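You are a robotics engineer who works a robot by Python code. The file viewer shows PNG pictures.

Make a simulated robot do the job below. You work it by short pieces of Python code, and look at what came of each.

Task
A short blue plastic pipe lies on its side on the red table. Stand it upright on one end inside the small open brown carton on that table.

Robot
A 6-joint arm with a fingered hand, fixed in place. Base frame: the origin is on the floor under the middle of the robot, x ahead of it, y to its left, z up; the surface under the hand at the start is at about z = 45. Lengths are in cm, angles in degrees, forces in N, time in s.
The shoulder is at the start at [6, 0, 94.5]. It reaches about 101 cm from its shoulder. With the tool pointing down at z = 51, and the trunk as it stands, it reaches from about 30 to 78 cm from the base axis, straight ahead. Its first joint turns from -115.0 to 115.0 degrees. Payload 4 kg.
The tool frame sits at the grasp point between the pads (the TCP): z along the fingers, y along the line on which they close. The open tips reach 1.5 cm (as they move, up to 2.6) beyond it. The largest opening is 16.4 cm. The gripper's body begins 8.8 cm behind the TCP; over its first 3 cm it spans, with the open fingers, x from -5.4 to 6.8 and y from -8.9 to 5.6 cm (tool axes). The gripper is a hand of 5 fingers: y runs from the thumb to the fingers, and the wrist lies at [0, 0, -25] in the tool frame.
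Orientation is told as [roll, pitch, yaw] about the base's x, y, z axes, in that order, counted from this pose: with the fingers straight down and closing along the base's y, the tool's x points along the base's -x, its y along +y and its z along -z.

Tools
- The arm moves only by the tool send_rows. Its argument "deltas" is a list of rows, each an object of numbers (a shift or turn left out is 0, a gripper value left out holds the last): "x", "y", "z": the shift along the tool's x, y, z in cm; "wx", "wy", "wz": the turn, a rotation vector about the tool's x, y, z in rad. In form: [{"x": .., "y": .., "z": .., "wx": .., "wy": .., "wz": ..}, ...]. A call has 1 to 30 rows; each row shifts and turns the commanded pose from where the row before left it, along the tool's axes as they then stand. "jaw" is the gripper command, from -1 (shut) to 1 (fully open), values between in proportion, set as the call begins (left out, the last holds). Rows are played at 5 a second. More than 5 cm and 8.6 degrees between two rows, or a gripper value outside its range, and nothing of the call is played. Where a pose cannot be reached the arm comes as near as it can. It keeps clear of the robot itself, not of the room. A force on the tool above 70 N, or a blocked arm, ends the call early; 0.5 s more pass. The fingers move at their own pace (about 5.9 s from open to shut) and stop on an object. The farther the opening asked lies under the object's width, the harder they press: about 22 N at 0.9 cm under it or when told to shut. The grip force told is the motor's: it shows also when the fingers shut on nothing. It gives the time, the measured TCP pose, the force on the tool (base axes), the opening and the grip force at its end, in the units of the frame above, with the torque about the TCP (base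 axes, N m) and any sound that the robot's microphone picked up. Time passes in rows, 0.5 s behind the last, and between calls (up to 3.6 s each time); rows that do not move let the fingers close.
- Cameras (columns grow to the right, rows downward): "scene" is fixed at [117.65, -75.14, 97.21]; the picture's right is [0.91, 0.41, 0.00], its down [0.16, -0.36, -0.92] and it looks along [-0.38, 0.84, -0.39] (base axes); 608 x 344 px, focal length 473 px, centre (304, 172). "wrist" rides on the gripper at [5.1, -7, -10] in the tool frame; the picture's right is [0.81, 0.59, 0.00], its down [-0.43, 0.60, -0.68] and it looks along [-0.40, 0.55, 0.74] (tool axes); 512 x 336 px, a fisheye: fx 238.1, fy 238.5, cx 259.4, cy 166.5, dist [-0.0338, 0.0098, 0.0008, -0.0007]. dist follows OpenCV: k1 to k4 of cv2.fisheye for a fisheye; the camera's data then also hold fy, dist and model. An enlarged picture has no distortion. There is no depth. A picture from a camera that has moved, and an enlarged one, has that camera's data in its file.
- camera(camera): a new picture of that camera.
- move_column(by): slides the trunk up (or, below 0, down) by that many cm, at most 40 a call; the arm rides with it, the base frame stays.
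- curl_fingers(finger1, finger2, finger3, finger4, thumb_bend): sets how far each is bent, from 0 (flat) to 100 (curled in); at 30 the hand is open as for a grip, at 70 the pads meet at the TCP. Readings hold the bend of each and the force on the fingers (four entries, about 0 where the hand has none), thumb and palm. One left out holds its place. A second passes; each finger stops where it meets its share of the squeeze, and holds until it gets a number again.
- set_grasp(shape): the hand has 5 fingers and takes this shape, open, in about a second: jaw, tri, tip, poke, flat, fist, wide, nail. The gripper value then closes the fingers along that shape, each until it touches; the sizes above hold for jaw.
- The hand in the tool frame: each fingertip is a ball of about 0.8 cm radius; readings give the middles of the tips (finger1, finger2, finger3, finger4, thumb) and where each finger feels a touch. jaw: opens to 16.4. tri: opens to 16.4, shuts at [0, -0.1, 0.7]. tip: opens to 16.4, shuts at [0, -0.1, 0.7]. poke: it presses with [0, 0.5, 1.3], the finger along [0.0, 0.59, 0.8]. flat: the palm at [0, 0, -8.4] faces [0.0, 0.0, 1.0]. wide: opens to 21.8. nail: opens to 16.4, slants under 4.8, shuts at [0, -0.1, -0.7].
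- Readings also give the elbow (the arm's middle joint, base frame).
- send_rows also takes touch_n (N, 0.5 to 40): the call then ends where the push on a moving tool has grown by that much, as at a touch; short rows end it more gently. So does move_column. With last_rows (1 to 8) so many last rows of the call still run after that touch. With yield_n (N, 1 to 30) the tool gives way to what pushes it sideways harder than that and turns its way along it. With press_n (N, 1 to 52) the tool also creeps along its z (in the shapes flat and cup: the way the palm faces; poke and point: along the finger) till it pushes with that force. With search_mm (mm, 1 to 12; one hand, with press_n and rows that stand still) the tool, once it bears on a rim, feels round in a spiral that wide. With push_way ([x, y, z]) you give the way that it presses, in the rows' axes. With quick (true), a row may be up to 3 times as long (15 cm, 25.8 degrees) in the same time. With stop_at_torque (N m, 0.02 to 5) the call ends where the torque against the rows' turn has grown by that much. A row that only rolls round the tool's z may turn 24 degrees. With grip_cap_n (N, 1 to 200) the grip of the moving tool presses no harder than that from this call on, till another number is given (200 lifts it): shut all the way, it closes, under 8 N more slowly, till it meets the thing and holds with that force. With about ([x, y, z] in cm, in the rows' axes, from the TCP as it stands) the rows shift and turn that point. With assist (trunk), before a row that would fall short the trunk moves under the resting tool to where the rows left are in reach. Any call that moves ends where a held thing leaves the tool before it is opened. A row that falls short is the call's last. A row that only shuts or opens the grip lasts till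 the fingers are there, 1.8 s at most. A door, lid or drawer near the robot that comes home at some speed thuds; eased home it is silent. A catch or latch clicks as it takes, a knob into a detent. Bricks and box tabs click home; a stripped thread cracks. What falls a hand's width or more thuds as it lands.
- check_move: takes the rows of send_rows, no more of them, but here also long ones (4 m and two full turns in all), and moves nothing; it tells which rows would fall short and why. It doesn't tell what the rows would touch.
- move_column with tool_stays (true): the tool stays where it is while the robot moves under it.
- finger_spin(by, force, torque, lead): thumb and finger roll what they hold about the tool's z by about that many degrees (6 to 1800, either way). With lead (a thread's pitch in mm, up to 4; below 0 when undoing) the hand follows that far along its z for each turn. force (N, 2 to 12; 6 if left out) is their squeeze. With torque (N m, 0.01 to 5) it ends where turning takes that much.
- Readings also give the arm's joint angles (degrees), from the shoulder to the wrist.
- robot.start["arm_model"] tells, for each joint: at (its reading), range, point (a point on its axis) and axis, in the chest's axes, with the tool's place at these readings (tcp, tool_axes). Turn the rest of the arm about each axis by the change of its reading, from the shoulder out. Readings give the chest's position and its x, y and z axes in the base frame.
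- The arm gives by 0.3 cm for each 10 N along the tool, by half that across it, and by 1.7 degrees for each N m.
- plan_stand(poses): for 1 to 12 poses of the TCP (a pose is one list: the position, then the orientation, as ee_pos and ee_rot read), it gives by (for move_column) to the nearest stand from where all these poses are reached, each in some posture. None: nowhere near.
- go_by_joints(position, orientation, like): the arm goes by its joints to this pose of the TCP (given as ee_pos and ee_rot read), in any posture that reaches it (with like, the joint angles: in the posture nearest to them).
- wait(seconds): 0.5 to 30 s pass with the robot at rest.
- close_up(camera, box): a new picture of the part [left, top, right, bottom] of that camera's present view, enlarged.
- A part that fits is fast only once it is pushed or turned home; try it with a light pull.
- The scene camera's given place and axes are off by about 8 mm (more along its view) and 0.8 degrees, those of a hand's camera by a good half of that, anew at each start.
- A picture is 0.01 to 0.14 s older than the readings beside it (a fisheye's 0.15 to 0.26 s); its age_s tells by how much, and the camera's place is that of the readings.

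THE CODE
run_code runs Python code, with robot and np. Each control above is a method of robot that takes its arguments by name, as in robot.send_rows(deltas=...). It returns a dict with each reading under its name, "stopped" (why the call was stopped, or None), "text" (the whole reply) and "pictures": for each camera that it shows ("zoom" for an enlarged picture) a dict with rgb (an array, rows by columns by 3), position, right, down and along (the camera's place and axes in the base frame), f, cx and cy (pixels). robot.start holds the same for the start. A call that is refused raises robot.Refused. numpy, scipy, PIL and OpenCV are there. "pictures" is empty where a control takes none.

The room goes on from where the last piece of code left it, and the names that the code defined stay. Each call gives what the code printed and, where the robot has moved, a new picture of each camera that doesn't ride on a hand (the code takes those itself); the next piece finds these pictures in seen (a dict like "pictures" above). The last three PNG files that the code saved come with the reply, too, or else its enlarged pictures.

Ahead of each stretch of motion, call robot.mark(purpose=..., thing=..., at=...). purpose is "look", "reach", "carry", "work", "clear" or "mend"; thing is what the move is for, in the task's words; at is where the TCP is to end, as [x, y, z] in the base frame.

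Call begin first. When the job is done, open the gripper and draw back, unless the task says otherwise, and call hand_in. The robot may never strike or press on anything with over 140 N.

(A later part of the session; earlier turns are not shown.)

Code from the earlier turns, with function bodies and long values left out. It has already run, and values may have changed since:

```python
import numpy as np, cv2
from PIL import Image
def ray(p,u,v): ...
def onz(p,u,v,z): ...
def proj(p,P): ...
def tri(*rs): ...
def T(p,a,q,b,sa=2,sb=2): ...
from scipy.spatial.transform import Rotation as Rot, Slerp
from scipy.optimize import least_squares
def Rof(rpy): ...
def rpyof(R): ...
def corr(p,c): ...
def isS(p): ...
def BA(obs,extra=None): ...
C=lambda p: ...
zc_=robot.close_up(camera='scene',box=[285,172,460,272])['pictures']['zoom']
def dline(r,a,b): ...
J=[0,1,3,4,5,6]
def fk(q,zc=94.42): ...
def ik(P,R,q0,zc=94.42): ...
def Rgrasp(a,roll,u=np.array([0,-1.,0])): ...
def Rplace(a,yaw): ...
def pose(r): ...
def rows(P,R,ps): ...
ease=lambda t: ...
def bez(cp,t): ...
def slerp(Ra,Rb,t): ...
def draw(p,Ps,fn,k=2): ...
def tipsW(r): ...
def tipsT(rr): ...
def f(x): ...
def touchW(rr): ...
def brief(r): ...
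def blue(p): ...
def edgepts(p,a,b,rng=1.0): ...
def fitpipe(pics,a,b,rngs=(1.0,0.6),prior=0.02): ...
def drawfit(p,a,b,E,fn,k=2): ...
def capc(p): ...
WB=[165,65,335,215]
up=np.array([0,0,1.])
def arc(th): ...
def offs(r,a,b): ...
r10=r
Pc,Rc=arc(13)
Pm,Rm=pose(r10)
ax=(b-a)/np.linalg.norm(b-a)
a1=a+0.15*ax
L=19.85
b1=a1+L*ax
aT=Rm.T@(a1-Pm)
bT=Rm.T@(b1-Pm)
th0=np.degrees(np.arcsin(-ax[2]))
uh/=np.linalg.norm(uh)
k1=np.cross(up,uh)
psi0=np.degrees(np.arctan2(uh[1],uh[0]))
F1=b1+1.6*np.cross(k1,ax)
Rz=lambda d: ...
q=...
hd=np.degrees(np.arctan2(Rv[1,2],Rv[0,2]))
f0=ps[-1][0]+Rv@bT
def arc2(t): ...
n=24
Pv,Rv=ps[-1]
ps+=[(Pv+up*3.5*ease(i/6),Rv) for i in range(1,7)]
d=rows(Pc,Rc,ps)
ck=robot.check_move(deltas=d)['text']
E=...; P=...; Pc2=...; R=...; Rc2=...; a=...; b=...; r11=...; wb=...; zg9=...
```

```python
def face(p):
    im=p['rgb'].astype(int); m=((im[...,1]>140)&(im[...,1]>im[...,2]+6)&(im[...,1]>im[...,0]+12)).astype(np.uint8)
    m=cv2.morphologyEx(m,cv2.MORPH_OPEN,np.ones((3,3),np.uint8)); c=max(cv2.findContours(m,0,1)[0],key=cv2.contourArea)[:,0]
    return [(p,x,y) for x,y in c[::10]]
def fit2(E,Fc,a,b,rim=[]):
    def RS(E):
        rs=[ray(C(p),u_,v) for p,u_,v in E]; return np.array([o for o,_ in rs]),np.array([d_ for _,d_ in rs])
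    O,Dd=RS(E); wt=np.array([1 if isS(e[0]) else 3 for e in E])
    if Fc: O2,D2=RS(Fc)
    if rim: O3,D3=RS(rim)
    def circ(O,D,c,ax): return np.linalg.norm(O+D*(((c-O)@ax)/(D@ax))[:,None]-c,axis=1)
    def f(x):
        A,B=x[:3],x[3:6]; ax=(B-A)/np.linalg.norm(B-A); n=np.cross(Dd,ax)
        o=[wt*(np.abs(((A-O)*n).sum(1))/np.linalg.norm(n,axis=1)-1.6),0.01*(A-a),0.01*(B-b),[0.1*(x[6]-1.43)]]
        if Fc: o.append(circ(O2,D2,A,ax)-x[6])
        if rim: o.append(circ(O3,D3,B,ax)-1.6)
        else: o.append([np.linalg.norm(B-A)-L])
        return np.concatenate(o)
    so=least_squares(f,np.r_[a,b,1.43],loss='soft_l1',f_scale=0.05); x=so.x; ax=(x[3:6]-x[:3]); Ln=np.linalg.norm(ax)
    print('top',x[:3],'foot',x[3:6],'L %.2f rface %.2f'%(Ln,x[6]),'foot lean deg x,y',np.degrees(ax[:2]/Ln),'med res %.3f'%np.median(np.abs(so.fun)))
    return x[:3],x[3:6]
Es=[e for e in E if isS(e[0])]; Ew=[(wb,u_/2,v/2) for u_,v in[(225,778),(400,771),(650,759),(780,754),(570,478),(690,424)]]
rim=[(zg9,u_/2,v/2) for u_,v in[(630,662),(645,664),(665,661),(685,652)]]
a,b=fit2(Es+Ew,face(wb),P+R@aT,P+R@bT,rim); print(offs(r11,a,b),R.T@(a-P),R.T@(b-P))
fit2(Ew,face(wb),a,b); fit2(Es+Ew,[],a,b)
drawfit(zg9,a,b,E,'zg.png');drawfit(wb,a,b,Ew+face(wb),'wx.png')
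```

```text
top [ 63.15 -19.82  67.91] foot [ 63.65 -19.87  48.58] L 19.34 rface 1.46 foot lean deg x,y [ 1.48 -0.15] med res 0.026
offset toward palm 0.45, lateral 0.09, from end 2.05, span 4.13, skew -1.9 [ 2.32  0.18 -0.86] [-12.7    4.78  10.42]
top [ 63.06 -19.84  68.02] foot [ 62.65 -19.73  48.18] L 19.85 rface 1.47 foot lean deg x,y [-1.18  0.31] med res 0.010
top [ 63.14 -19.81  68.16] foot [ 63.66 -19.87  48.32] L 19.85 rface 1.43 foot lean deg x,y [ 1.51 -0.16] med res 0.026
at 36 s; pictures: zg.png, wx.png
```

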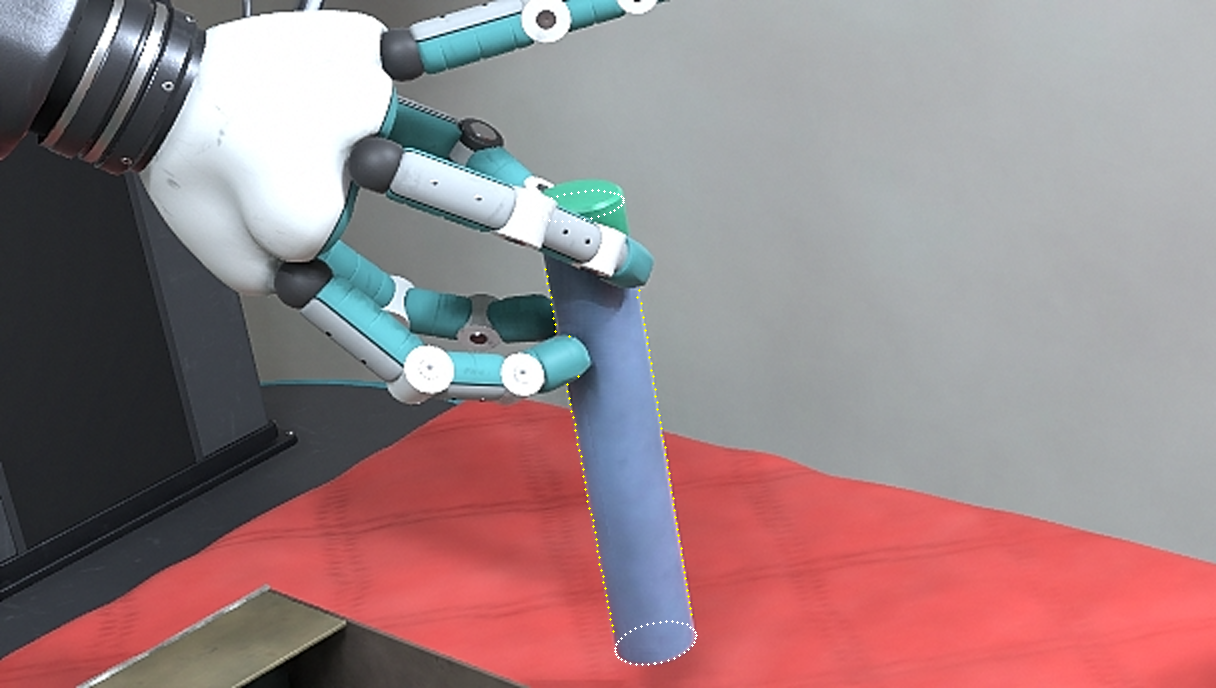

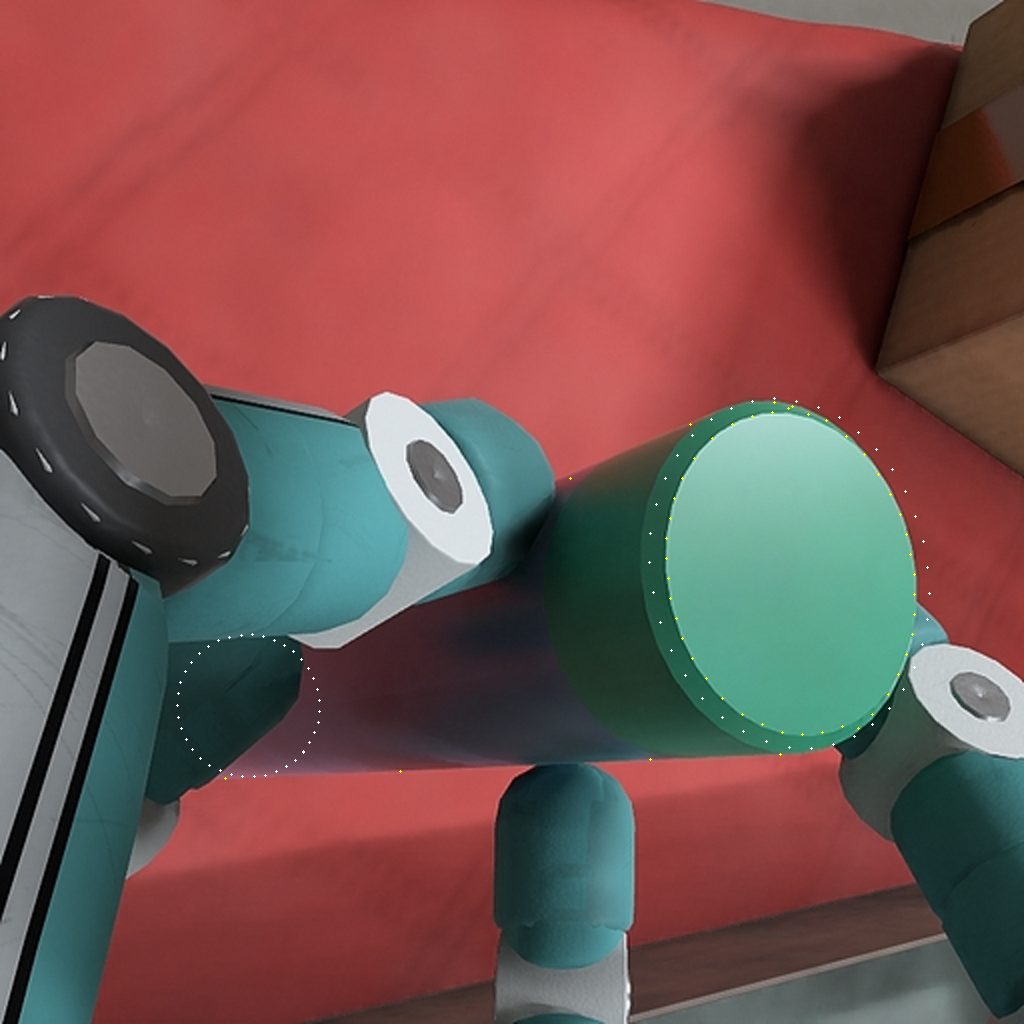

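```python
P,R=pose(r11); aT=R.T@(a-P); bT=R.T@(b-P)
def inplane(p,u_,v,az):
    o,dd=ray(C(p),u_,v); o=R.T@(o-P);dd=R.T@dd; e=np.array([np.cos(np.radians(az)),np.sin(np.radians(az)),0]); nn=np.cross([0,0,1],e)
    off=0.9*np.sign(o@nn); X=o+dd*(off-o@nn)/(dd@nn); return round(X@e,2),round(X[2],2)
print([inplane(zg9,u_/2,v/2,126) for u_,v in[(303,283),(429,370),(522,374),(570,358)]])
def handpts():
    out=[]
    prof={'low':[(4.4,-8.6),(6.2,-4.0),(5.0,-1.1),(3.9,.7)],'open':[(4.4,-8.6),(6.4,-4.1),(5.8,-1.1),(5,.7)]}
    for az,k in((126,'low'),(198,'low'),(54,'open'),(270,'open')):
        pr=np.array(prof[k])
        for i in range(3):
            for t in np.linspace(0,1,6):
                rr,z=pr[i]*(1-t)+pr[i+1]*t; out.append([rr*np.cos(np.radians(az)),rr*np.sin(np.radians(az)),z,1.15])
    for z in(-8.4,-10,-12,-13.5):
        for t in np.linspace(0,6.28,30): out.append([5.5*np.cos(t),5.5*np.sin(t),z,0])
    for t in np.linspace(0,1,12): out.append([*(aT*t+bT*(1-t)),1.6])
    return np.array(out)
HP=handpts()
W=dict(A=[88.7,-12.1],B=[103.6,-21.4],C=[111.7,-8.3],D=[96.8,.8])
tops={'AB':([88.55,-11.7],[102.9,-21.3]),'AD':([88.65,-11.3],[96.2,.45]),'DC':([97.5,2.0],[111.9,-6.9]),'BC':([104.5,-21.1],[112.1,-9.5])}
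CP=[]
for k,(t0,t1) in tops.items():
    for t in np.linspace(0,1,60):
        w=np.array(W[k[0]])*(1-t)+np.array(W[k[1]])*t; tp=np.array(t0)*(1-t)+np.array(t1)*t
        for h in np.linspace(0,1,20): CP+=[[*w,45+8*h],[*(w*(1-h)+tp*h),53+7.7*h]]
from scipy.spatial import cKDTree
KD=cKDTree(CP)
clear=lambda p,R:(KD.query(p+HP[:,:3]@R.T)[0]-HP[:,3]).min()-0.2
uT=(bT-aT)/np.linalg.norm(bT-aT)
def Rup(H):
    h=np.array([0,0,1.])-uT*uT[2];h/=np.linalg.norm(h); return Rz(H)@np.stack([h,np.cross(-uT,h),-uT])
ctr=np.mean(list(W.values()),0); e1=np.array([.848,-.53]);e2=np.array([.53,.848]);print(ctr)
for H in(8,0,-6,-15,-30):
    for s1,s2 in[(0,0),(1.5,0),(1.5,1),(2.5,0),(2.5,1),(2.5,2),(3.5,1)]:
        ft=np.r_[ctr+s1*e1+s2*e2,45.3]; Rr=Rup(H); p=ft-Rr@bT; wr=p-25*Rr[:,2]
        print(H,s1,s2,ft[:2],'clear %.1f wrist r %.1f z %.1f'%(clear(p,Rr),np.hypot(wr[0]-6,wr[1]),wr[2]))
```

```text
[(np.float64(4.94), np.float64(-8.92)), (np.float64(6.44), np.float64(-4.06)), (np.float64(5.43), np.float64(-0.85)), (np.float64(4.21), np.float64(0.71))]
[100.2  -10.25]
8 0 0 [100.2  -10.25] clear -0.3 wrist r 74.4 z 77.0
8 1.5 0 [101.47 -11.04] clear -0.2 wrist r 75.8 z 77.0
8 1.5 1 [102.  -10.2] clear 0.7 wrist r 76.2 z 77.0
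8 2.5 0 [102.32 -11.57] clear -0.2 wrist r 76.8 z 77.0
8 2.5 1 [102.85 -10.73] clear 0.7 wrist r 77.1 z 77.0
8 2.5 2 [103.38  -9.88] clear 1.7 wrist r 77.5 z 77.0
8 3.5 1 [103.7  -11.26] clear 0.8 wrist r 78.1 z 77.0
0 0 0 [100.2  -10.25] clear -0.4 wrist r 73.9 z 77.0
0 1.5 0 [101.47 -11.04] clear 0.3 wrist r 75.3 z 77.0
0 1.5 1 [102.  -10.2] clear 0.9 wrist r 75.7 z 77.0
0 2.5 0 [102.32 -11.57] clear 0.3 wrist r 76.2 z 77.0
0 2.5 1 [102.85 -10.73] clear 1.3 wrist r 76.6 z 77.0
0 2.5 2 [103.38  -9.88] clear 1.7 wrist r 77.0 z 77.0
0 3.5 1 [103.7  -11.26] clear 1.3 wrist r 77.5 z 77.0
-6 0 0 [100.2  -10.25] clear -0.4 wrist r 73.9 z 77.0
-6 1.5 0 [101.47 -11.04] clear 0.7 wrist r 75.2 z 77.0
-6 1.5 1 [102.  -10.2] clear 0.9 wrist r 75.7 z 77.0
-6 2.5 0 [102.32 -11.57] clear 0.7 wrist r 76.1 z 77.0
-6 2.5 1 [102.85 -10.73] clear 1.7 wrist r 76.6 z 77.0
-6 2.5 2 [103.38  -9.88] clear 1.6 wrist r 77.0 z 77.0
-6 3.5 1 [103.7  -11.26] clear 1.8 wrist r 77.5 z 77.0
-15 0 0 [100.2  -10.25] clear -0.3 wrist r 74.4 z 77.0
-15 1.5 0 [101.47 -11.04] clear 1.0 wrist r 75.7 z 77.0
-15 1.5 1 [102.  -10.2] clear 1.0 wrist r 76.2 z 77.0
-15 2.5 0 [102.32 -11.57] clear 1.5 wrist r 76.6 z 77.0
-15 2.5 1 [102.85 -10.73] clear 1.9 wrist r 77.0 z 77.0
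-15 2.5 2 [103.38  -9.88] clear 1.5 wrist r 77.5 z 77.0
-15 3.5 1 [103.7  -11.26] clear 2.1 wrist r 77.9 z 77.0
-30 0 0 [100.2  -10.25] clear 0.4 wrist r 76.6 z 77.0
-30 1.5 0 [101.47 -11.04] clear 1.6 wrist r 77.8 z 77.0
-30 1.5 1 [102.  -10.2] clear 1.6 wrist r 78.4 z 77.0
-30 2.5 0 [102.32 -11.57] clear 2.2 wrist r 78.7 z 77.0
-30 2.5 1 [102.85 -10.73] clear 2.1 wrist r 79.2 z 77.0
-30 2.5 2 [103.38  -9.88] clear 1.4 wrist r 79.7 z 77.0
-30 3.5 1 [103.7  -11.26] clear 2.1 wrist r 80.1 z 77.0
at 36 s; pictures: none, as the robot has not moved
```

```python
best=[]
for H in range(-20,6,2):
    Rr=Rup(H)
    for s1 in np.arange(1,2.3,.1):
        for s2 in np.arange(-.6,1.3,.2):
            ft=np.r_[ctr+s1*e1+s2*e2,45.3]; p=ft-Rr@bT; wr=p-25*Rr[:,2]; rr=np.hypot(wr[0]-6,wr[1])
            if rr<=75.6: best.append((round(clear(p,Rr),2),H,round(s1,1),round(s2,1),ft[:2].round(2).tolist(),round(rr,2)))
for x in sorted(best)[::-1][:6]: print(x)
H=-6; ftH=np.array([101.8,-10.8,63.5]); Rh=Rup(H)
Pm,Rm=pose(r11); f0=Pc2+Rc2@bT; n=30
ps=[]
for i in range(1,n+1):
    t=ease(i/n); Rr=slerp(Rc2,Rh,t**1.25); ft=bez([f0,[68,-18,66],[84,-14,65],ftH],t); ps.append((ft-Rr@bT,Rr))
q=np.array(r11['joint angles'])[J]
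for p,Rr in ps[1::2]:
    q,e=ik(p,Rr,q); print(p+Rr@bT,q,round(e,2),'clear %.1f'%clear(p,Rr))
d=rows(Pc2,Rc2,ps); print(robot.check_move(deltas=d)['text'])
```

```text
(np.float64(1.09), -6, np.float64(1.7), np.float64(0.4), [101.85, -10.81], np.float64(75.59))
(np.float64(1.08), -8, np.float64(1.7), np.float64(0.2), [101.75, -10.98], np.float64(75.55))
(np.float64(1.05), -10, np.float64(1.7), np.float64(0.0), [101.64, -11.15], np.float64(75.54))
(np.float64(1.05), -12, np.float64(1.6), np.float64(0.0), [101.56, -11.1], np.float64(75.55))
(np.float64(1.05), -16, np.float64(1.5), np.float64(-0.4), [101.26, -11.38], np.float64(75.59))
(np.float64(1.03), -10, np.float64(1.6), np.float64(0.2), [101.66, -10.93], np.float64(75.54))
[ 63.81 -19.78  49.46] [ 39.38  54.28  91.38  66.69  63.18 -35.23] 0.0 clear 23.2
[ 64.35 -19.57  51.19] [ 38.85  52.    92.54  67.31  62.76 -33.63] 0.0 clear 23.2
[ 65.36 -19.21  53.61] [ 37.87  48.83  94.07  68.66  61.65 -31.06] 0.0 clear 22.6
[ 66.95 -18.7   56.27] [ 36.31  45.44  95.42  70.76  59.56 -27.59] 0.0 clear 20.9
[ 69.2  -18.03  58.82] [ 34.05  42.5   96.09  73.52  56.24 -23.38] 0.0 clear 18.6
[ 72.14 -17.23  60.97] [ 31.07  40.52  95.69  76.73  51.53 -18.61] 0.0 clear 15.5
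[ 75.7  -16.32  62.58] [ 27.45  39.89  93.86  79.99  45.47 -13.41] 0.0 clear 12.0
[ 79.76 -15.34  63.61] [23.43 40.82 90.32 82.66 38.34 -7.6 ] 0.0 clear 8.2
[ 84.1  -14.35  64.13] [19.32 43.34 84.86 83.55 30.6  -0.46] 0.0 clear 4.4
[ 88.49 -13.4   64.26] [15.45 47.33 77.4  80.27 22.94 10.05] 0.0 clear 2.0
[ 92.65 -12.54  64.15] [12.1  52.55 68.03 67.75 16.54 28.68] 0.0 clear 2.0
[ 96.32 -11.82  63.93] [ 9.41 58.71 57.   41.19 13.7  60.02] 0.0 clear 3.5
[ 99.22 -11.27  63.71] [ 7.46 65.45 44.81 14.99 16.06 89.56] 0.0 clear 5.2
[101.12 -10.92  63.56] [  6.27  72.07  32.67   2.72  21.04 103.74] 0.0 clear 6.4
[101.8 -10.8  63.5] [  5.86  75.77  25.83  -0.32  24.18 107.37] 0.0 clear 6.6
every row is in reach
fingertips at the last pose, as now bent (base frame): [[107.3, -10.4, 90.8], [102.4, -12.7, 80.8], [99.8, -12.2, 77.6], [100.2, -7.6, 77.5], [102.0, -8.7, 80.6]]
at 36 s; pictures: scene
```

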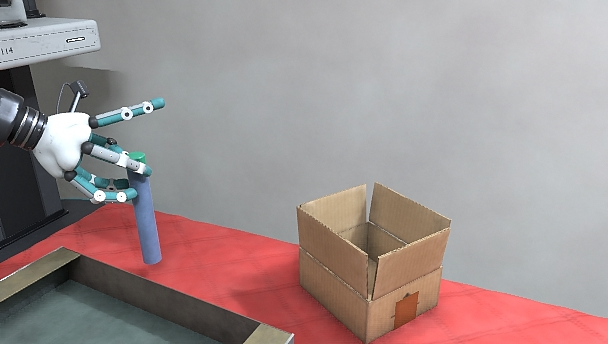

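```python
Pc3,Rc3=ps[-1]
robot.mark(purpose='carry',thing='blue plastic pipe',at=[float(x) for x in Pc3])
r=robot.send_rows(deltas=d); brief(r); r12=r; print(Pc3,rpyof(Rc3),r['chest position'])
P,R=pose(r)
w12=robot.camera(camera='wrist')['pictures']['wrist']
draw(w12,[np.r_[np.array(t0)*(1-t)+np.array(t1)*t,60.65] for t0,t1 in tops.values() for t in np.linspace(0,1,9)],'w1.png')
wb=robot.close_up(camera='wrist',box=WB)['pictures']['zoom']; zg9=robot.close_up(camera='scene',box=[260,40,480,240])['pictures']['zoom']
Image.fromarray(zg9['rgb']).save('zg.png');Image.fromarray(wb['rgb']).save('wx.png')
a,b,E=fitpipe([zg9,wb],P+R@aT,P+R@bT,rngs=(1.2,0.6));print(a,b,R.T@(a-P)-aT,R.T@(b-P)-bT,capc(wb));print(offs(r,a,b))
drawfit(zg9,a,b,E,'zg.png');drawfit(wb,a,b,E,'wx.png')
```

```text
43.5 [101.42, -10.03, 80.47] [-22.3, 50.9, 146.5] F [0.5, 0.1, -1.3] T [-0.02, 0.03, 0.01] 
 bend [0.0, 59.0, 55.0, 55.0, 65.0] ff [0.0, 9.1, 0.0, 0.1, 8.9, 0.0] 
 tips [[11.28, -3.73, -1.12], [1.82, 2.23, 1.03], [-2.27, 3.2, 0.67], [-3.65, -1.13, 0.71], [-0.01, -1.4, 0.31]] 
 touch [None, [1.64, 1.73, 0.95], None, None, [0.1, -0.92, 0.33]] 
 q [6.1, 74.1, 0.0, 28.7, 1.1, 22.8, 105.9] None []
[101.33  -9.89  80.58] [-22.19  50.95 146.29] [0.32, 0.0, 94.43]
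inliers [(114, 118), (3, 12)]
[101.03  -8.81  83.38] [101.72 -10.43  63.28] [-0.69 -1.92 -1.24] [-0.35 -0.37 -0.12] (349.6, 296.7, 142.9, (272, 202, 149, 177))
offset toward palm 0.94, lateral -1.90, from end 2.89, span 4.13, skew 3.0
at 43 s; pictures: scene, w1.png, zg.png, wx.png
```

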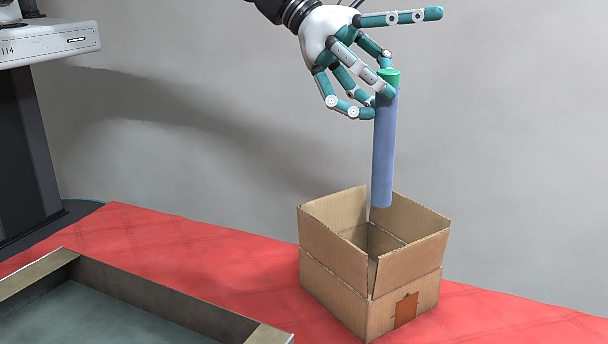

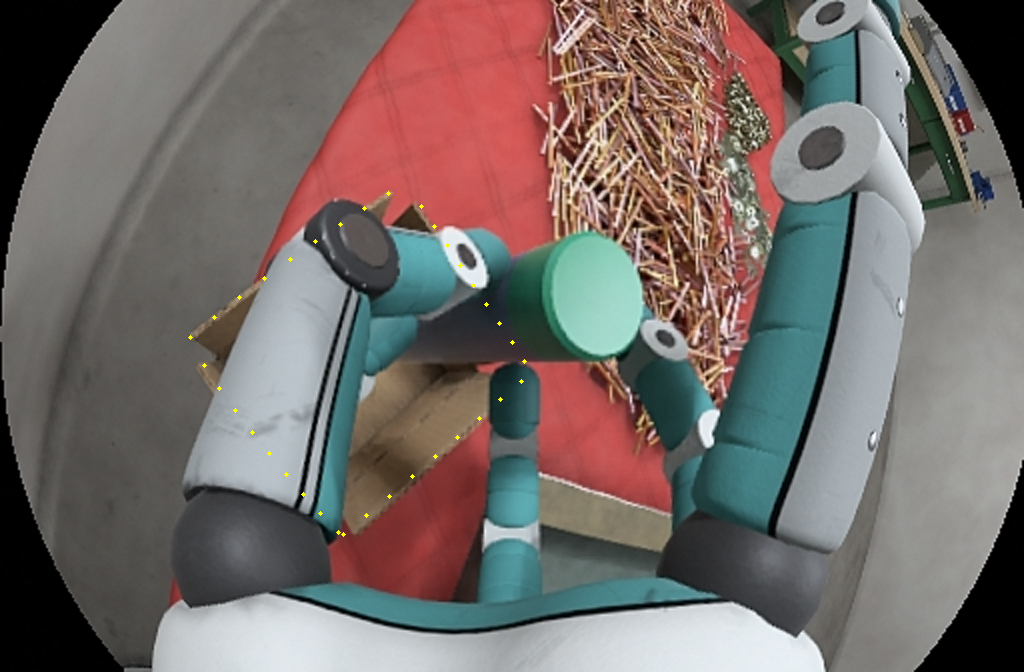

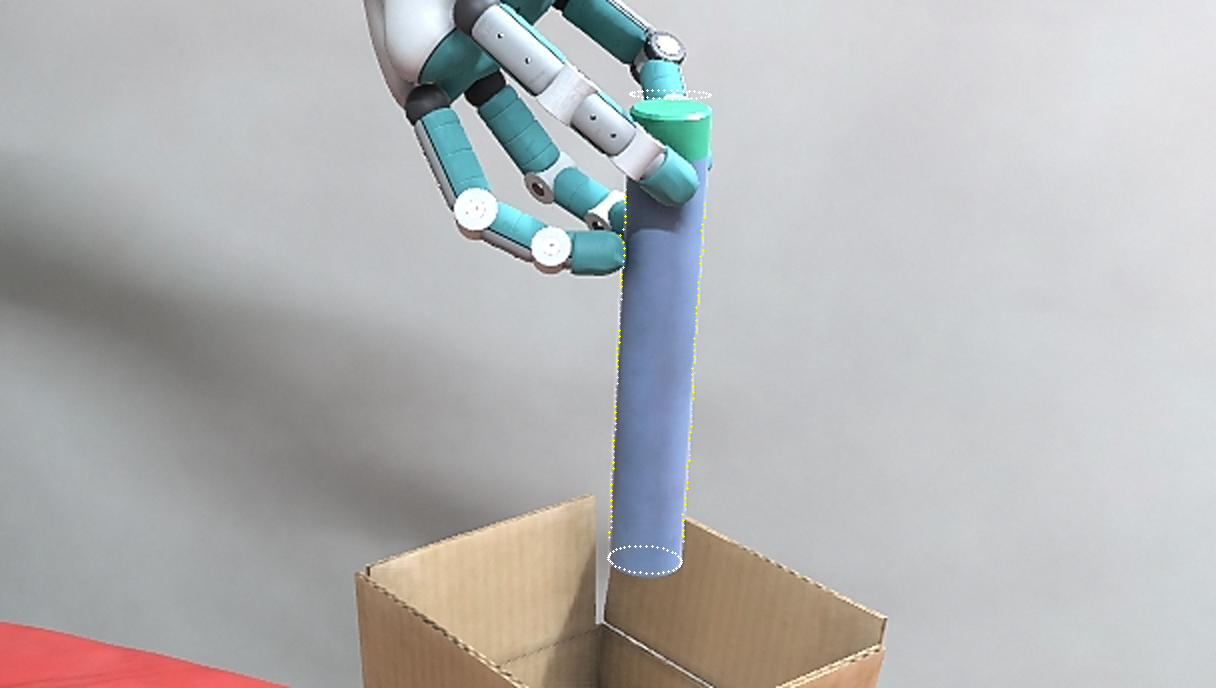

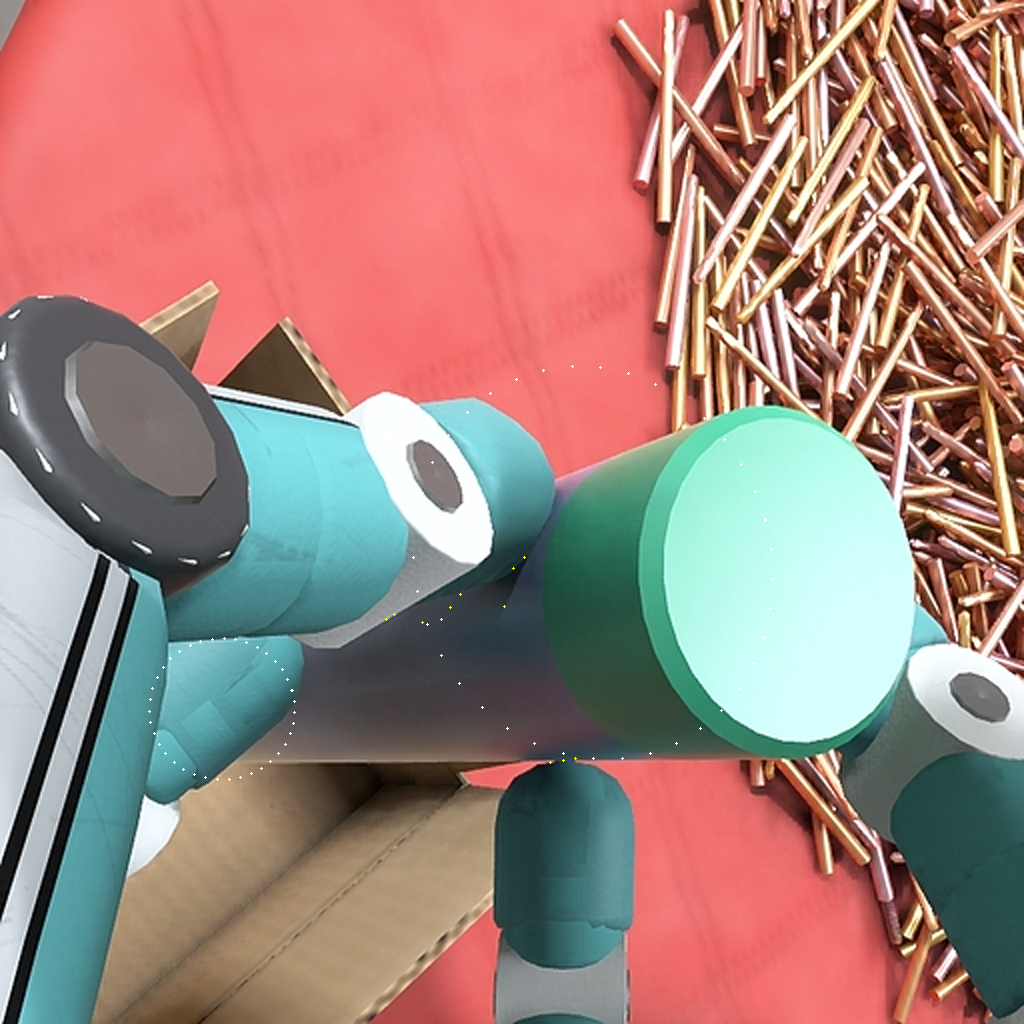

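```python
Es=[e for e in E if isS(e[0])]; Ew=[(wb,u_/2,v/2) for u_,v in[(240,763),(400,762),(650,759),(780,758),(570,476),(690,427)]]
Fc=[(wb,u_/2,v/2) for u_,v in[(772,418),(664,568),(803,742),(915,595),(700,456),(715,702),(880,695),(850,452)]]
a,b=fit2(Es+Ew,Fc,P+R@aT,P+R@bT); print(offs(r12,a,b)); fit2(Ew,Fc,a,b)
def lean(p,a,b):
    E=edgepts(p,a,b,1.2); rs=[ray(C(p),u_,v) for _,u_,v in E]; O=np.array([o for o,_ in rs]);Dd=np.array([x for _,x in rs])
    v=(a-O[0])*[1,1,0];e=np.cross(v/np.linalg.norm(v),up); b_=a-up*L
    def f(x):
        A=a+x[0]*e;B=b_+x[1]*e;n=np.cross(Dd,B-A);return np.abs(((A-O)*n).sum(1))/np.linalg.norm(n,axis=1)-x[2]
    x=least_squares(f,[0,0,1.6],loss='soft_l1',f_scale=.05).x; return round(float(np.degrees((x[1]-x[0])/L)),2),len(E)
for i in range(3):
    c=robot.close_up(camera='scene',box=[260,40,480,240]); z=c['pictures']['zoom']; print(c.get('time'),z['age_s'],lean(z,a,b))
for n_,uv,sv in[('AB_A',(355,534),(92,238)),('AD_D',(198,365),(562,82)),('DC_D',(190,336),(628,67))]:
    print(n_,onz(C(w12),uv[0]/2,uv[1]/2,60.65),tri(ray(C(w12),uv[0]/2,uv[1]/2),ray(C(zc_),sv[0]/2,sv[1]/2)))
print(tri(ray(C(wb),215/2,284/2),ray(C(zc_),573,163.5)),tri(ray(C(wb),286/2,319/2),ray(C(zc_),570,192.5)))
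wc=robot.close_up(camera='wrist',box=[150,170,270,285])['pictures']['zoom']
draw(wc,[np.r_[np.array(t0)*(1-t)+np.array(t1)*t,60.65] for t0,t1 in tops.values() for t in np.linspace(0,1,9)],'wx.png')
```

```text
top [101.49 -10.51  83.66] foot [101.39  -9.19  63.85] L 19.85 rface 1.41 foot lean deg x,y [-0.29  3.82] med res 0.031
offset toward palm 0.78, lateral -0.58, from end 2.94, span 4.13, skew -5.6
top [101.74 -10.75  83.24] foot [102.06 -10.33  63.4 ] L 19.85 rface 1.44 foot lean deg x,y [0.93 1.23] med res 0.007
None 0.046 (0.88, 105)
None 0.046 (0.89, 105)
None 0.046 (0.88, 105)
AB_A [ 88.8  -12.52  60.65] (array([ 88.79, -12.49,  60.83]), [np.float64(0.06034466335018388), np.float64(0.06034466335019197)])
AD_D [96.07  0.85 60.65] (array([96.06,  0.87, 60.52]), [np.float64(0.004235267795727888), np.float64(0.004235267795711817)])
DC_D [97.57  2.04 60.65] (array([97.53,  2.01, 60.74]), [np.float64(0.04010309843745102), np.float64(0.04010309843741219)])
(array([111.93,  -7.07,  60.9 ]), [np.float64(0.06372740541700403), np.float64(0.06372740541702586)]) (array([112.14,  -9.03,  60.53]), [np.float64(0.07834990031128544), np.float64(0.07834990031129557)])
at 43 s; pictures: wx.png
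```

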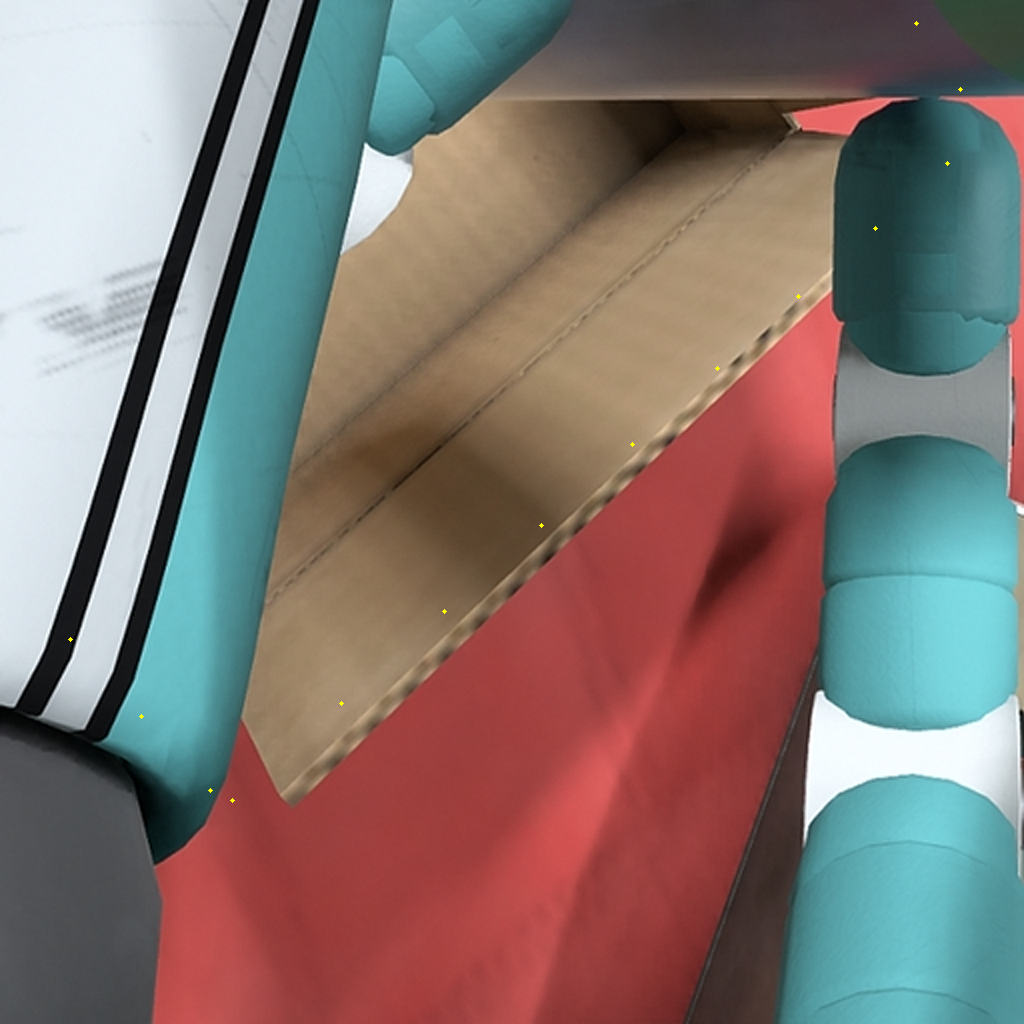

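```python
tp=np.array(r12['fingertips']); m=(tp[1]+tp[4])/2; l=(tp[1]-tp[4]);l/=np.linalg.norm(l); nn=np.cross(uT,l);nn/=np.linalg.norm(nn)
def model(x):
    Q=Rot.from_rotvec(np.radians(x[0])*l+np.radians(x[1])*nn).as_matrix(); return P+R@(m+Q@(aT-m)),P+R@(m+Q@(bT-m))
v=(a-C(zg9)['position'])*[1,1,0];es=np.cross(v/np.linalg.norm(v),up)
for x in[(0,0),(2,0),(-2,0),(0,2),(0,-2)]:
    A,B=model(x); print(x,'cap px',proj(C(wb),A)*2,'edge res',np.array([abs(dline(ray(C(p),u_,v),A,B))-1.6 for p,u_,v in Ew]),'lean',np.degrees((B-A)[:2]/19.34),'scene %.2f'%np.degrees((B-A)@es/19.34))
# scene check of true vertical with the carton's corner edges
for top,bot in[((598,420),(586,680)),((138,50),(140,290)),((1088,180),(1055,430))]:
    o,d1=ray(C(zz2),top[0]/2,top[1]/2);_,d2=ray(C(zz2),bot[0]/2,bot[1]/2);n_=np.cross(d1,d2);print(np.degrees(n_[2]/np.linalg.norm(n_)))
tops['AB']=([88.85,-12.4],[103.0,-21.35]);tops['AD']=([88.8,-11.6],[96.1,.8]);tops['BC']=([104.5,-21.0],[112.1,-9.0])
CP=[]
for k,(t0,t1) in tops.items():
    for t in np.linspace(0,1,60):
        w=np.array(W[k[0]])*(1-t)+np.array(W[k[1]])*t; tq=np.array(t0)*(1-t)+np.array(t1)*t
        for h in np.linspace(0,1,20): CP+=[[*w,45+8*h],[*(w*(1-h)+tq*h),53+7.8*h]]
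KD=cKDTree(CP)
for dz in(12,15,17,18,18.6):
    X=P-up*dz+HP[:,:3]@R.T; dd=KD.query(X)[0]-HP[:,3]-0.2; print(dz,'f3 %.2f f4 %.2f palm %.2f'%(dd[:18].min(),dd[18:36].min(),dd[72:192].min()))
```

```text
(0, 0) cap px [779.99 579.83] edge res [-0.37 -0.14  0.02  0.07  0.1   0.04] lean [-0.    0.08] scene 0.02
(2, 0) cap px [777.92 587.35] edge res [0.25 0.13 0.03 0.   0.08 0.09] lean [1.98 0.37] scene 2.01
(-2, 0) cap px [781.9  572.29] edge res [-0.97 -0.41  0.    0.13  0.11 -0.  ] lean [-1.98 -0.2 ] scene -1.97
(0, 2) cap px [774.11 577.79] edge res [-0.59 -0.22  0.01  0.09  0.11  0.  ] lean [ 0.28 -1.9 ] scene -0.18
(0, -2) cap px [785.66 581.89] edge res [-0.21 -0.07  0.02  0.06  0.08  0.08] lean [-0.28  2.06] scene 0.22
-0.8213956130731829
-0.009560369988011139
-0.2030315657140949
12 f3 5.18 f4 5.23 palm 7.97
15 f3 2.63 f4 2.78 palm 5.01
17 f3 1.47 f4 1.66 palm 3.04
18 f3 1.30 f4 1.18 palm 2.07
18.6 f3 1.23 f4 0.89 palm 1.50
at 43 s; pictures: none, as the robot has not moved
```

```python
robot.mark(purpose='carry',thing='blue plastic pipe',at=[float(x) for x in Pc3-up*17.9])
r=robot.move_column(by=-17.0,touch_n=3); brief(r); r13=r; print(r['text'].split('\n')[-1])
P,R=pose(r)
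w13=robot.camera(camera='wrist')['pictures']['wrist']; draw(w13,[],'w1.png')
wb=robot.close_up(camera='wrist',box=WB)['pictures']['zoom']; draw(wb,[],'wx.png')
zg13=robot.close_up(camera='scene',box=[270,120,470,280])['pictures']['zoom']; draw(zg13,[],'zg.png')
print(lean(zg13,P+R@aT,P+R@bT))
```

```text
54.5 [101.31, -9.88, 63.64] [-22.3, 50.9, 146.5] F [0.0, 1.0, -0.5] T [-0.02, 0.0, -0.01] 
 bend [0.0, 59.0, 55.0, 55.0, 65.0] ff [0.0, 9.1, 0.0, 0.0, 8.9, 0.0] 
 tips [[11.28, -3.73, -1.12], [1.82, 2.23, 1.03], [-2.27, 3.2, 0.67], [-3.65, -1.13, 0.71], [-0.01, -1.4, 0.31]] 
 touch [None, [1.59, 1.75, 0.94], None, None, [0.15, -0.92, 0.37]] 
 q [6.1, 74.2, 0.0, 28.6, 1.1, 22.7, 105.8] None []
chest axes: [[1.0, 0.0, -0.0027], [0.0, 1.0, -0.0005], [0.0027, 0.0005, 1.0]]
(1.97, 70)
at 55 s; pictures: scene, w1.png, wx.png, zg.png
```

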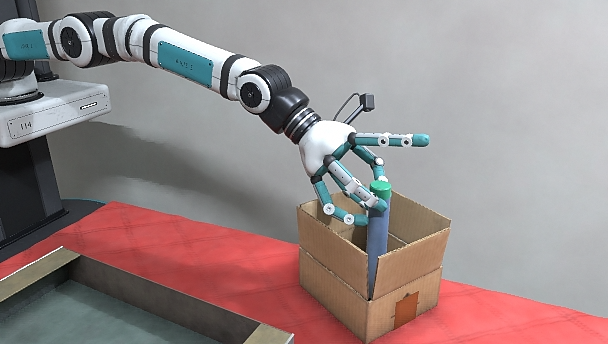

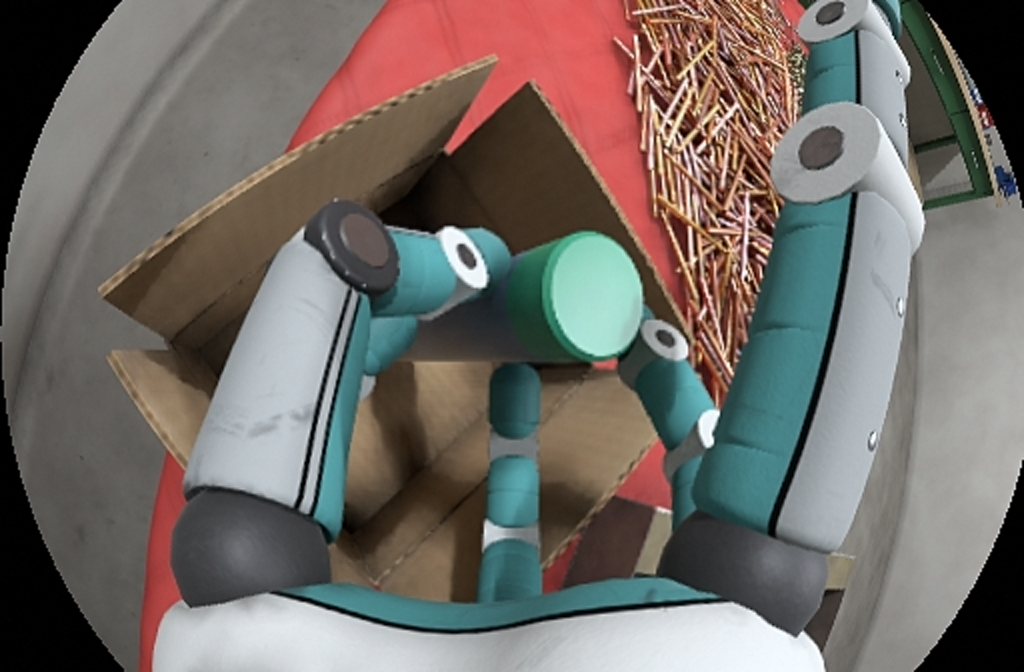

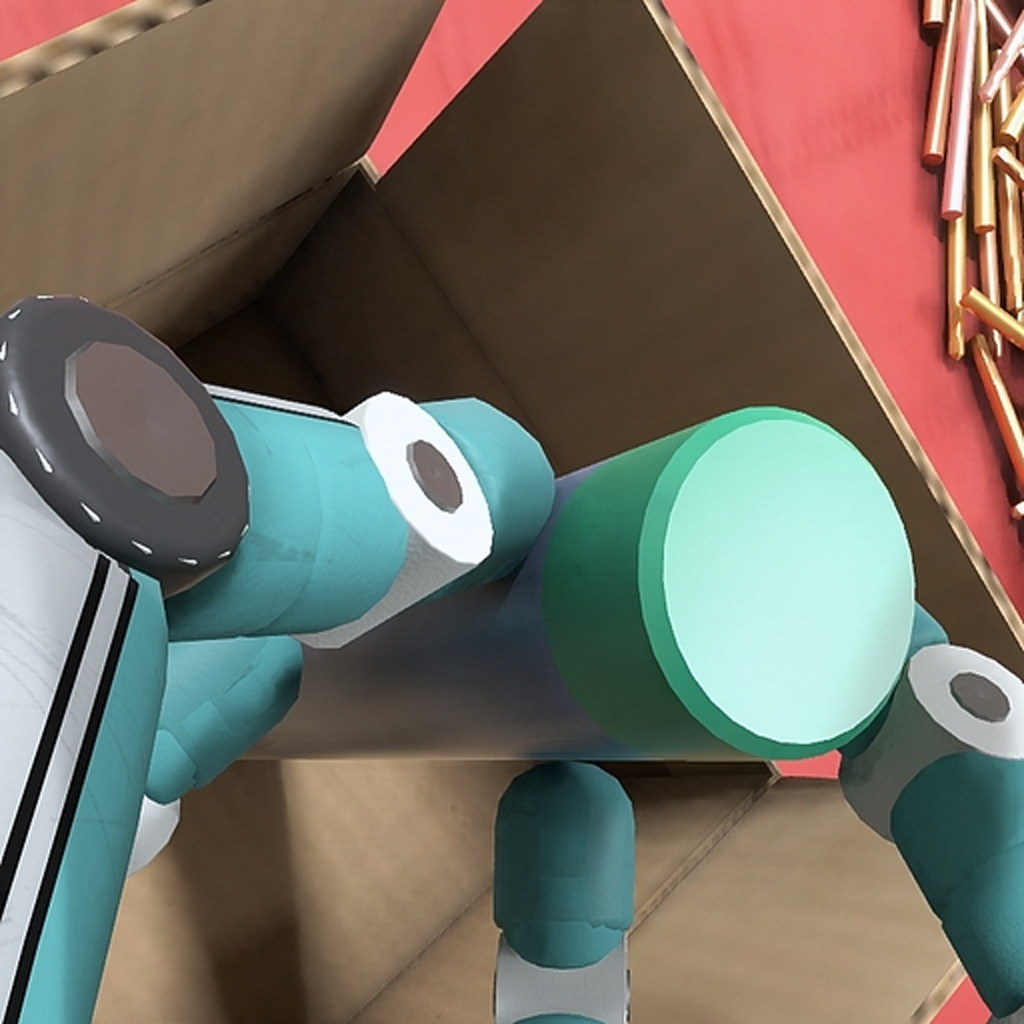

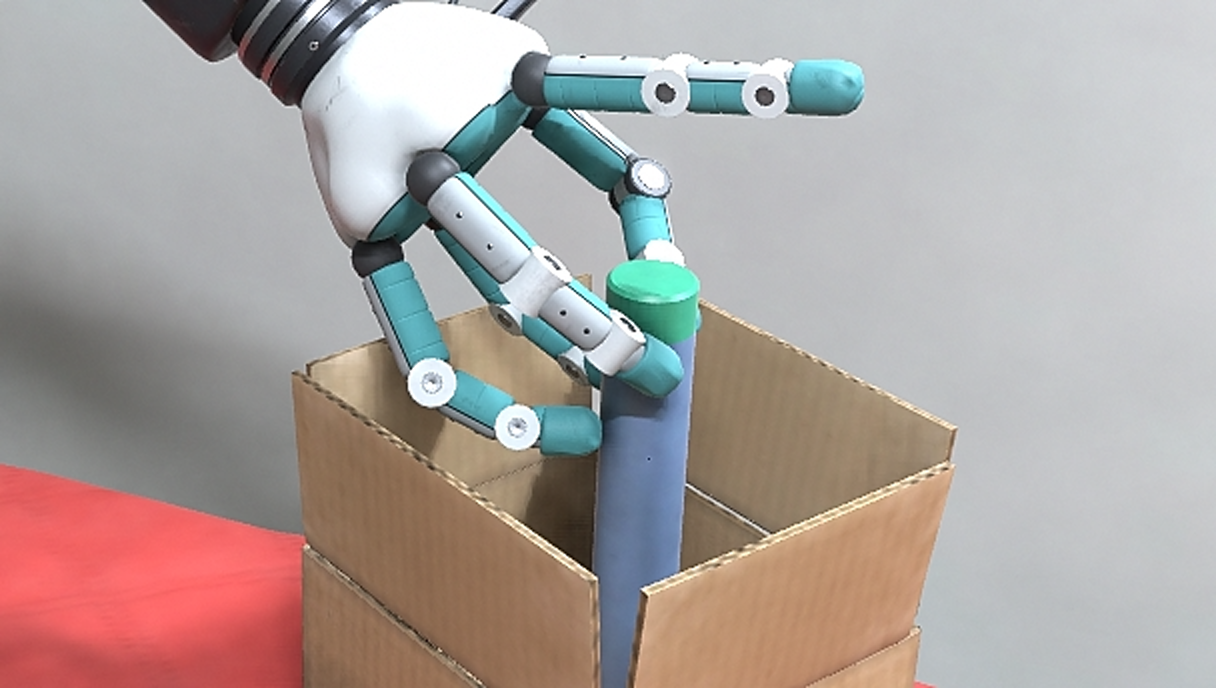

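```python
dn=Rc3.T@(-up*0.1)
r=robot.send_rows(deltas=[dict(x=float(dn[0]),y=float(dn[1]),z=float(dn[2]))]*16,touch_n=2); brief(r); r14=r; print(r['text'].split('\n')[-1])
P,R=pose(r)
wb=robot.close_up(camera='wrist',box=WB)['pictures']['zoom']; draw(wb,[],'wx.png')
zg14=robot.close_up(camera='scene',box=[290,160,470,305])['pictures']['zoom']; draw(zg14,[],'zg.png')
print(lean(zg14,P+R@aT,P+R@bT),P+R@bT)
```

```text
56.5 [101.29, -9.94, 63.08] [-22.4, 50.9, 146.4] F [-0.4, -0.2, 1.5] T [0.03, 0.0, 0.01] 
 bend [0.0, 59.0, 55.0, 55.0, 65.0] ff [0.0, 9.2, 0.0, 0.2, 9.4, 0.1] 
 tips [[11.28, -3.73, -1.12], [1.83, 2.24, 0.97], [-2.27, 3.2, 0.67], [-3.65, -1.13, 0.71], [-0.01, -1.4, 0.31]] 
 touch [None, [1.58, 1.78, 0.85], None, None, [0.07, -0.85, 0.35]] 
 q [6.1, 74.3, 0.0, 29.1, 1.2, 22.1, 105.8] stopped in row 7: the force on the tool changed by as much as was asked; the commanded pose now lies on the row's line, as far along as the tool got []
stopped in row 7: the force on the tool changed by as much as was asked; the commanded pose now lies on the row's line, as far along as the tool got
(3.1, 75) [101.77 -10.8   46.  ]
at 57 s; pictures: scene, wx.png, zg.png
```

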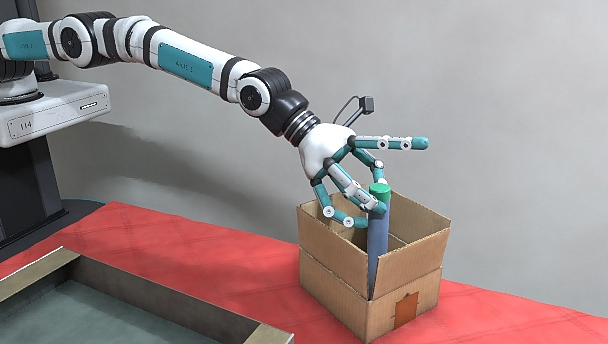

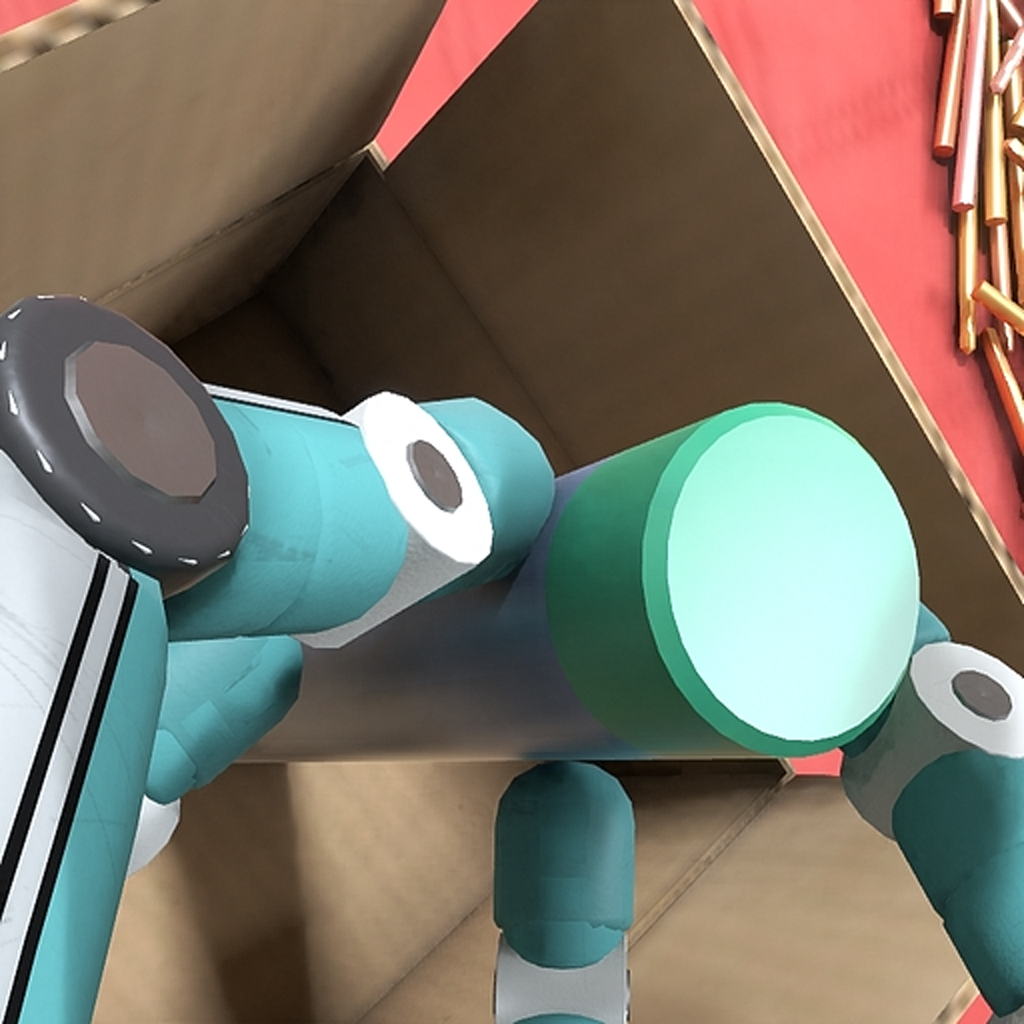

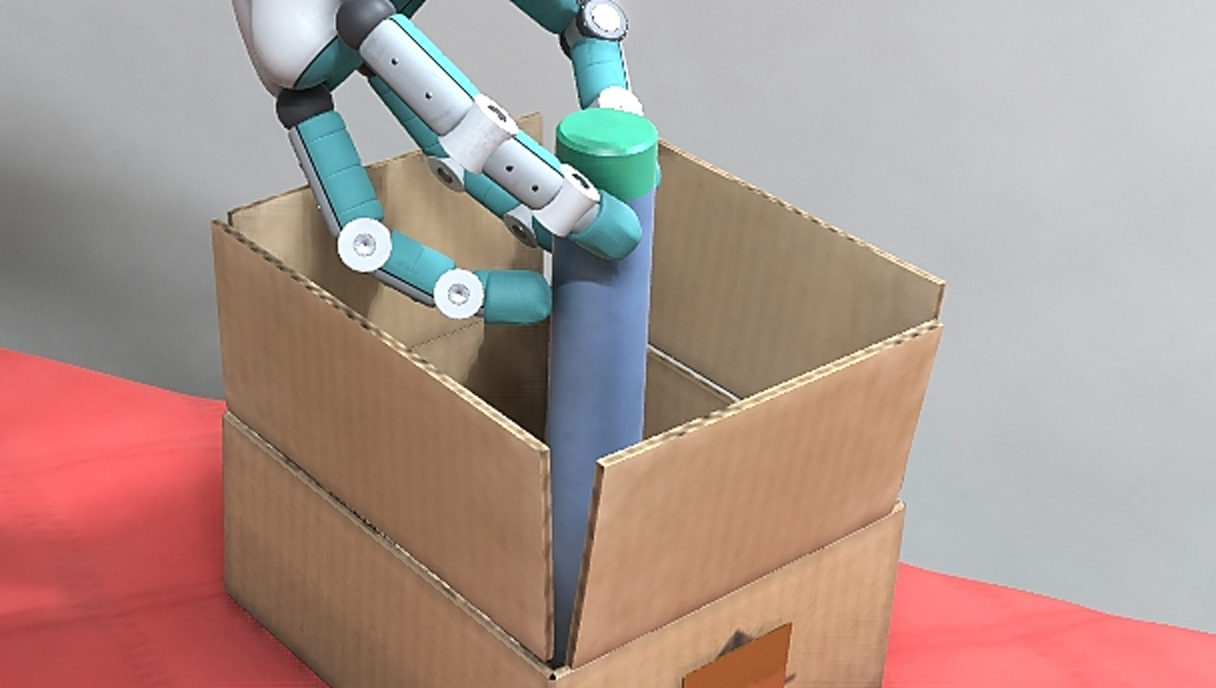

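```python
def vlean(p,pairs):
    out=[]
    for top,bot in pairs:
        o,d1=ray(C(p),top[0]/2,top[1]/2);_,d2=ray(C(p),bot[0]/2,bot[1]/2);n_=np.cross(d1,d2);out.append(np.degrees(n_[2]/np.linalg.norm(n_)))
    return np.array(out)
vl=vlean(zg14,[((556,140),(548,440)),((657,140),(643,435))]); print(vl)
if abs(vl.mean())<2.5:
    robot.mark(purpose='clear',thing='blue plastic pipe',at=[float(x) for x in P])
    r=robot.curl_fingers(finger2=52,thumb_bend=57); brief(r)
    r=robot.wait(seconds=1.0); brief(r); r15=r
    wb=robot.close_up(camera='wrist',box=WB)['pictures']['zoom']; draw(wb,[],'wx.png')
    zg15=robot.close_up(camera='scene',box=[290,160,470,305])['pictures']['zoom']; draw(zg15,[],'zg.png')
```

```text
[-1.6  -1.54]
57.8 [101.33, -9.95, 63.05] [-22.5, 50.8, 146.6] F [0.04, -0.01, 0.18] T [-0.03, 0.02, 0.03] 
 bend [0.0, 52.0, 55.0, 55.0, 56.0] ff [0.0, 0.0, 0.0, 0.0, 0.0, 0.0] 
 tips [[11.28, -3.73, -1.12], [2.64, 3.58, 0.7], [-2.27, 3.2, 0.67], [-3.65, -1.13, 0.71], [-0.08, -3.57, 0.62]] 
 touch None 
 q [6.1, 74.5, 0.0, 28.7, 1.2, 22.3, 105.8] None []
58.8 [101.33, -9.95, 63.05] [-22.5, 50.8, 146.6] F [-0.4, 0.0, -0.14] T [0.02, -0.01, 0.0] 
 bend [0.0, 52.0, 55.0, 55.0, 55.0] ff [0.0, 0.1, 0.1, 0.0, 0.0, 0.0] 
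 tips [[11.28, -3.73, -1.12], [2.59, 3.55, 0.61], [-2.27, 3.2, 0.67], [-3.65, -1.13, 0.71], [-0.07, -3.73, 0.61]] 
 touch None 
 q [6.1, 74.5, 0.0, 28.7, 1.2, 22.3, 105.8] None []
at 59 s; pictures: scene, wx.png, zg.png
```

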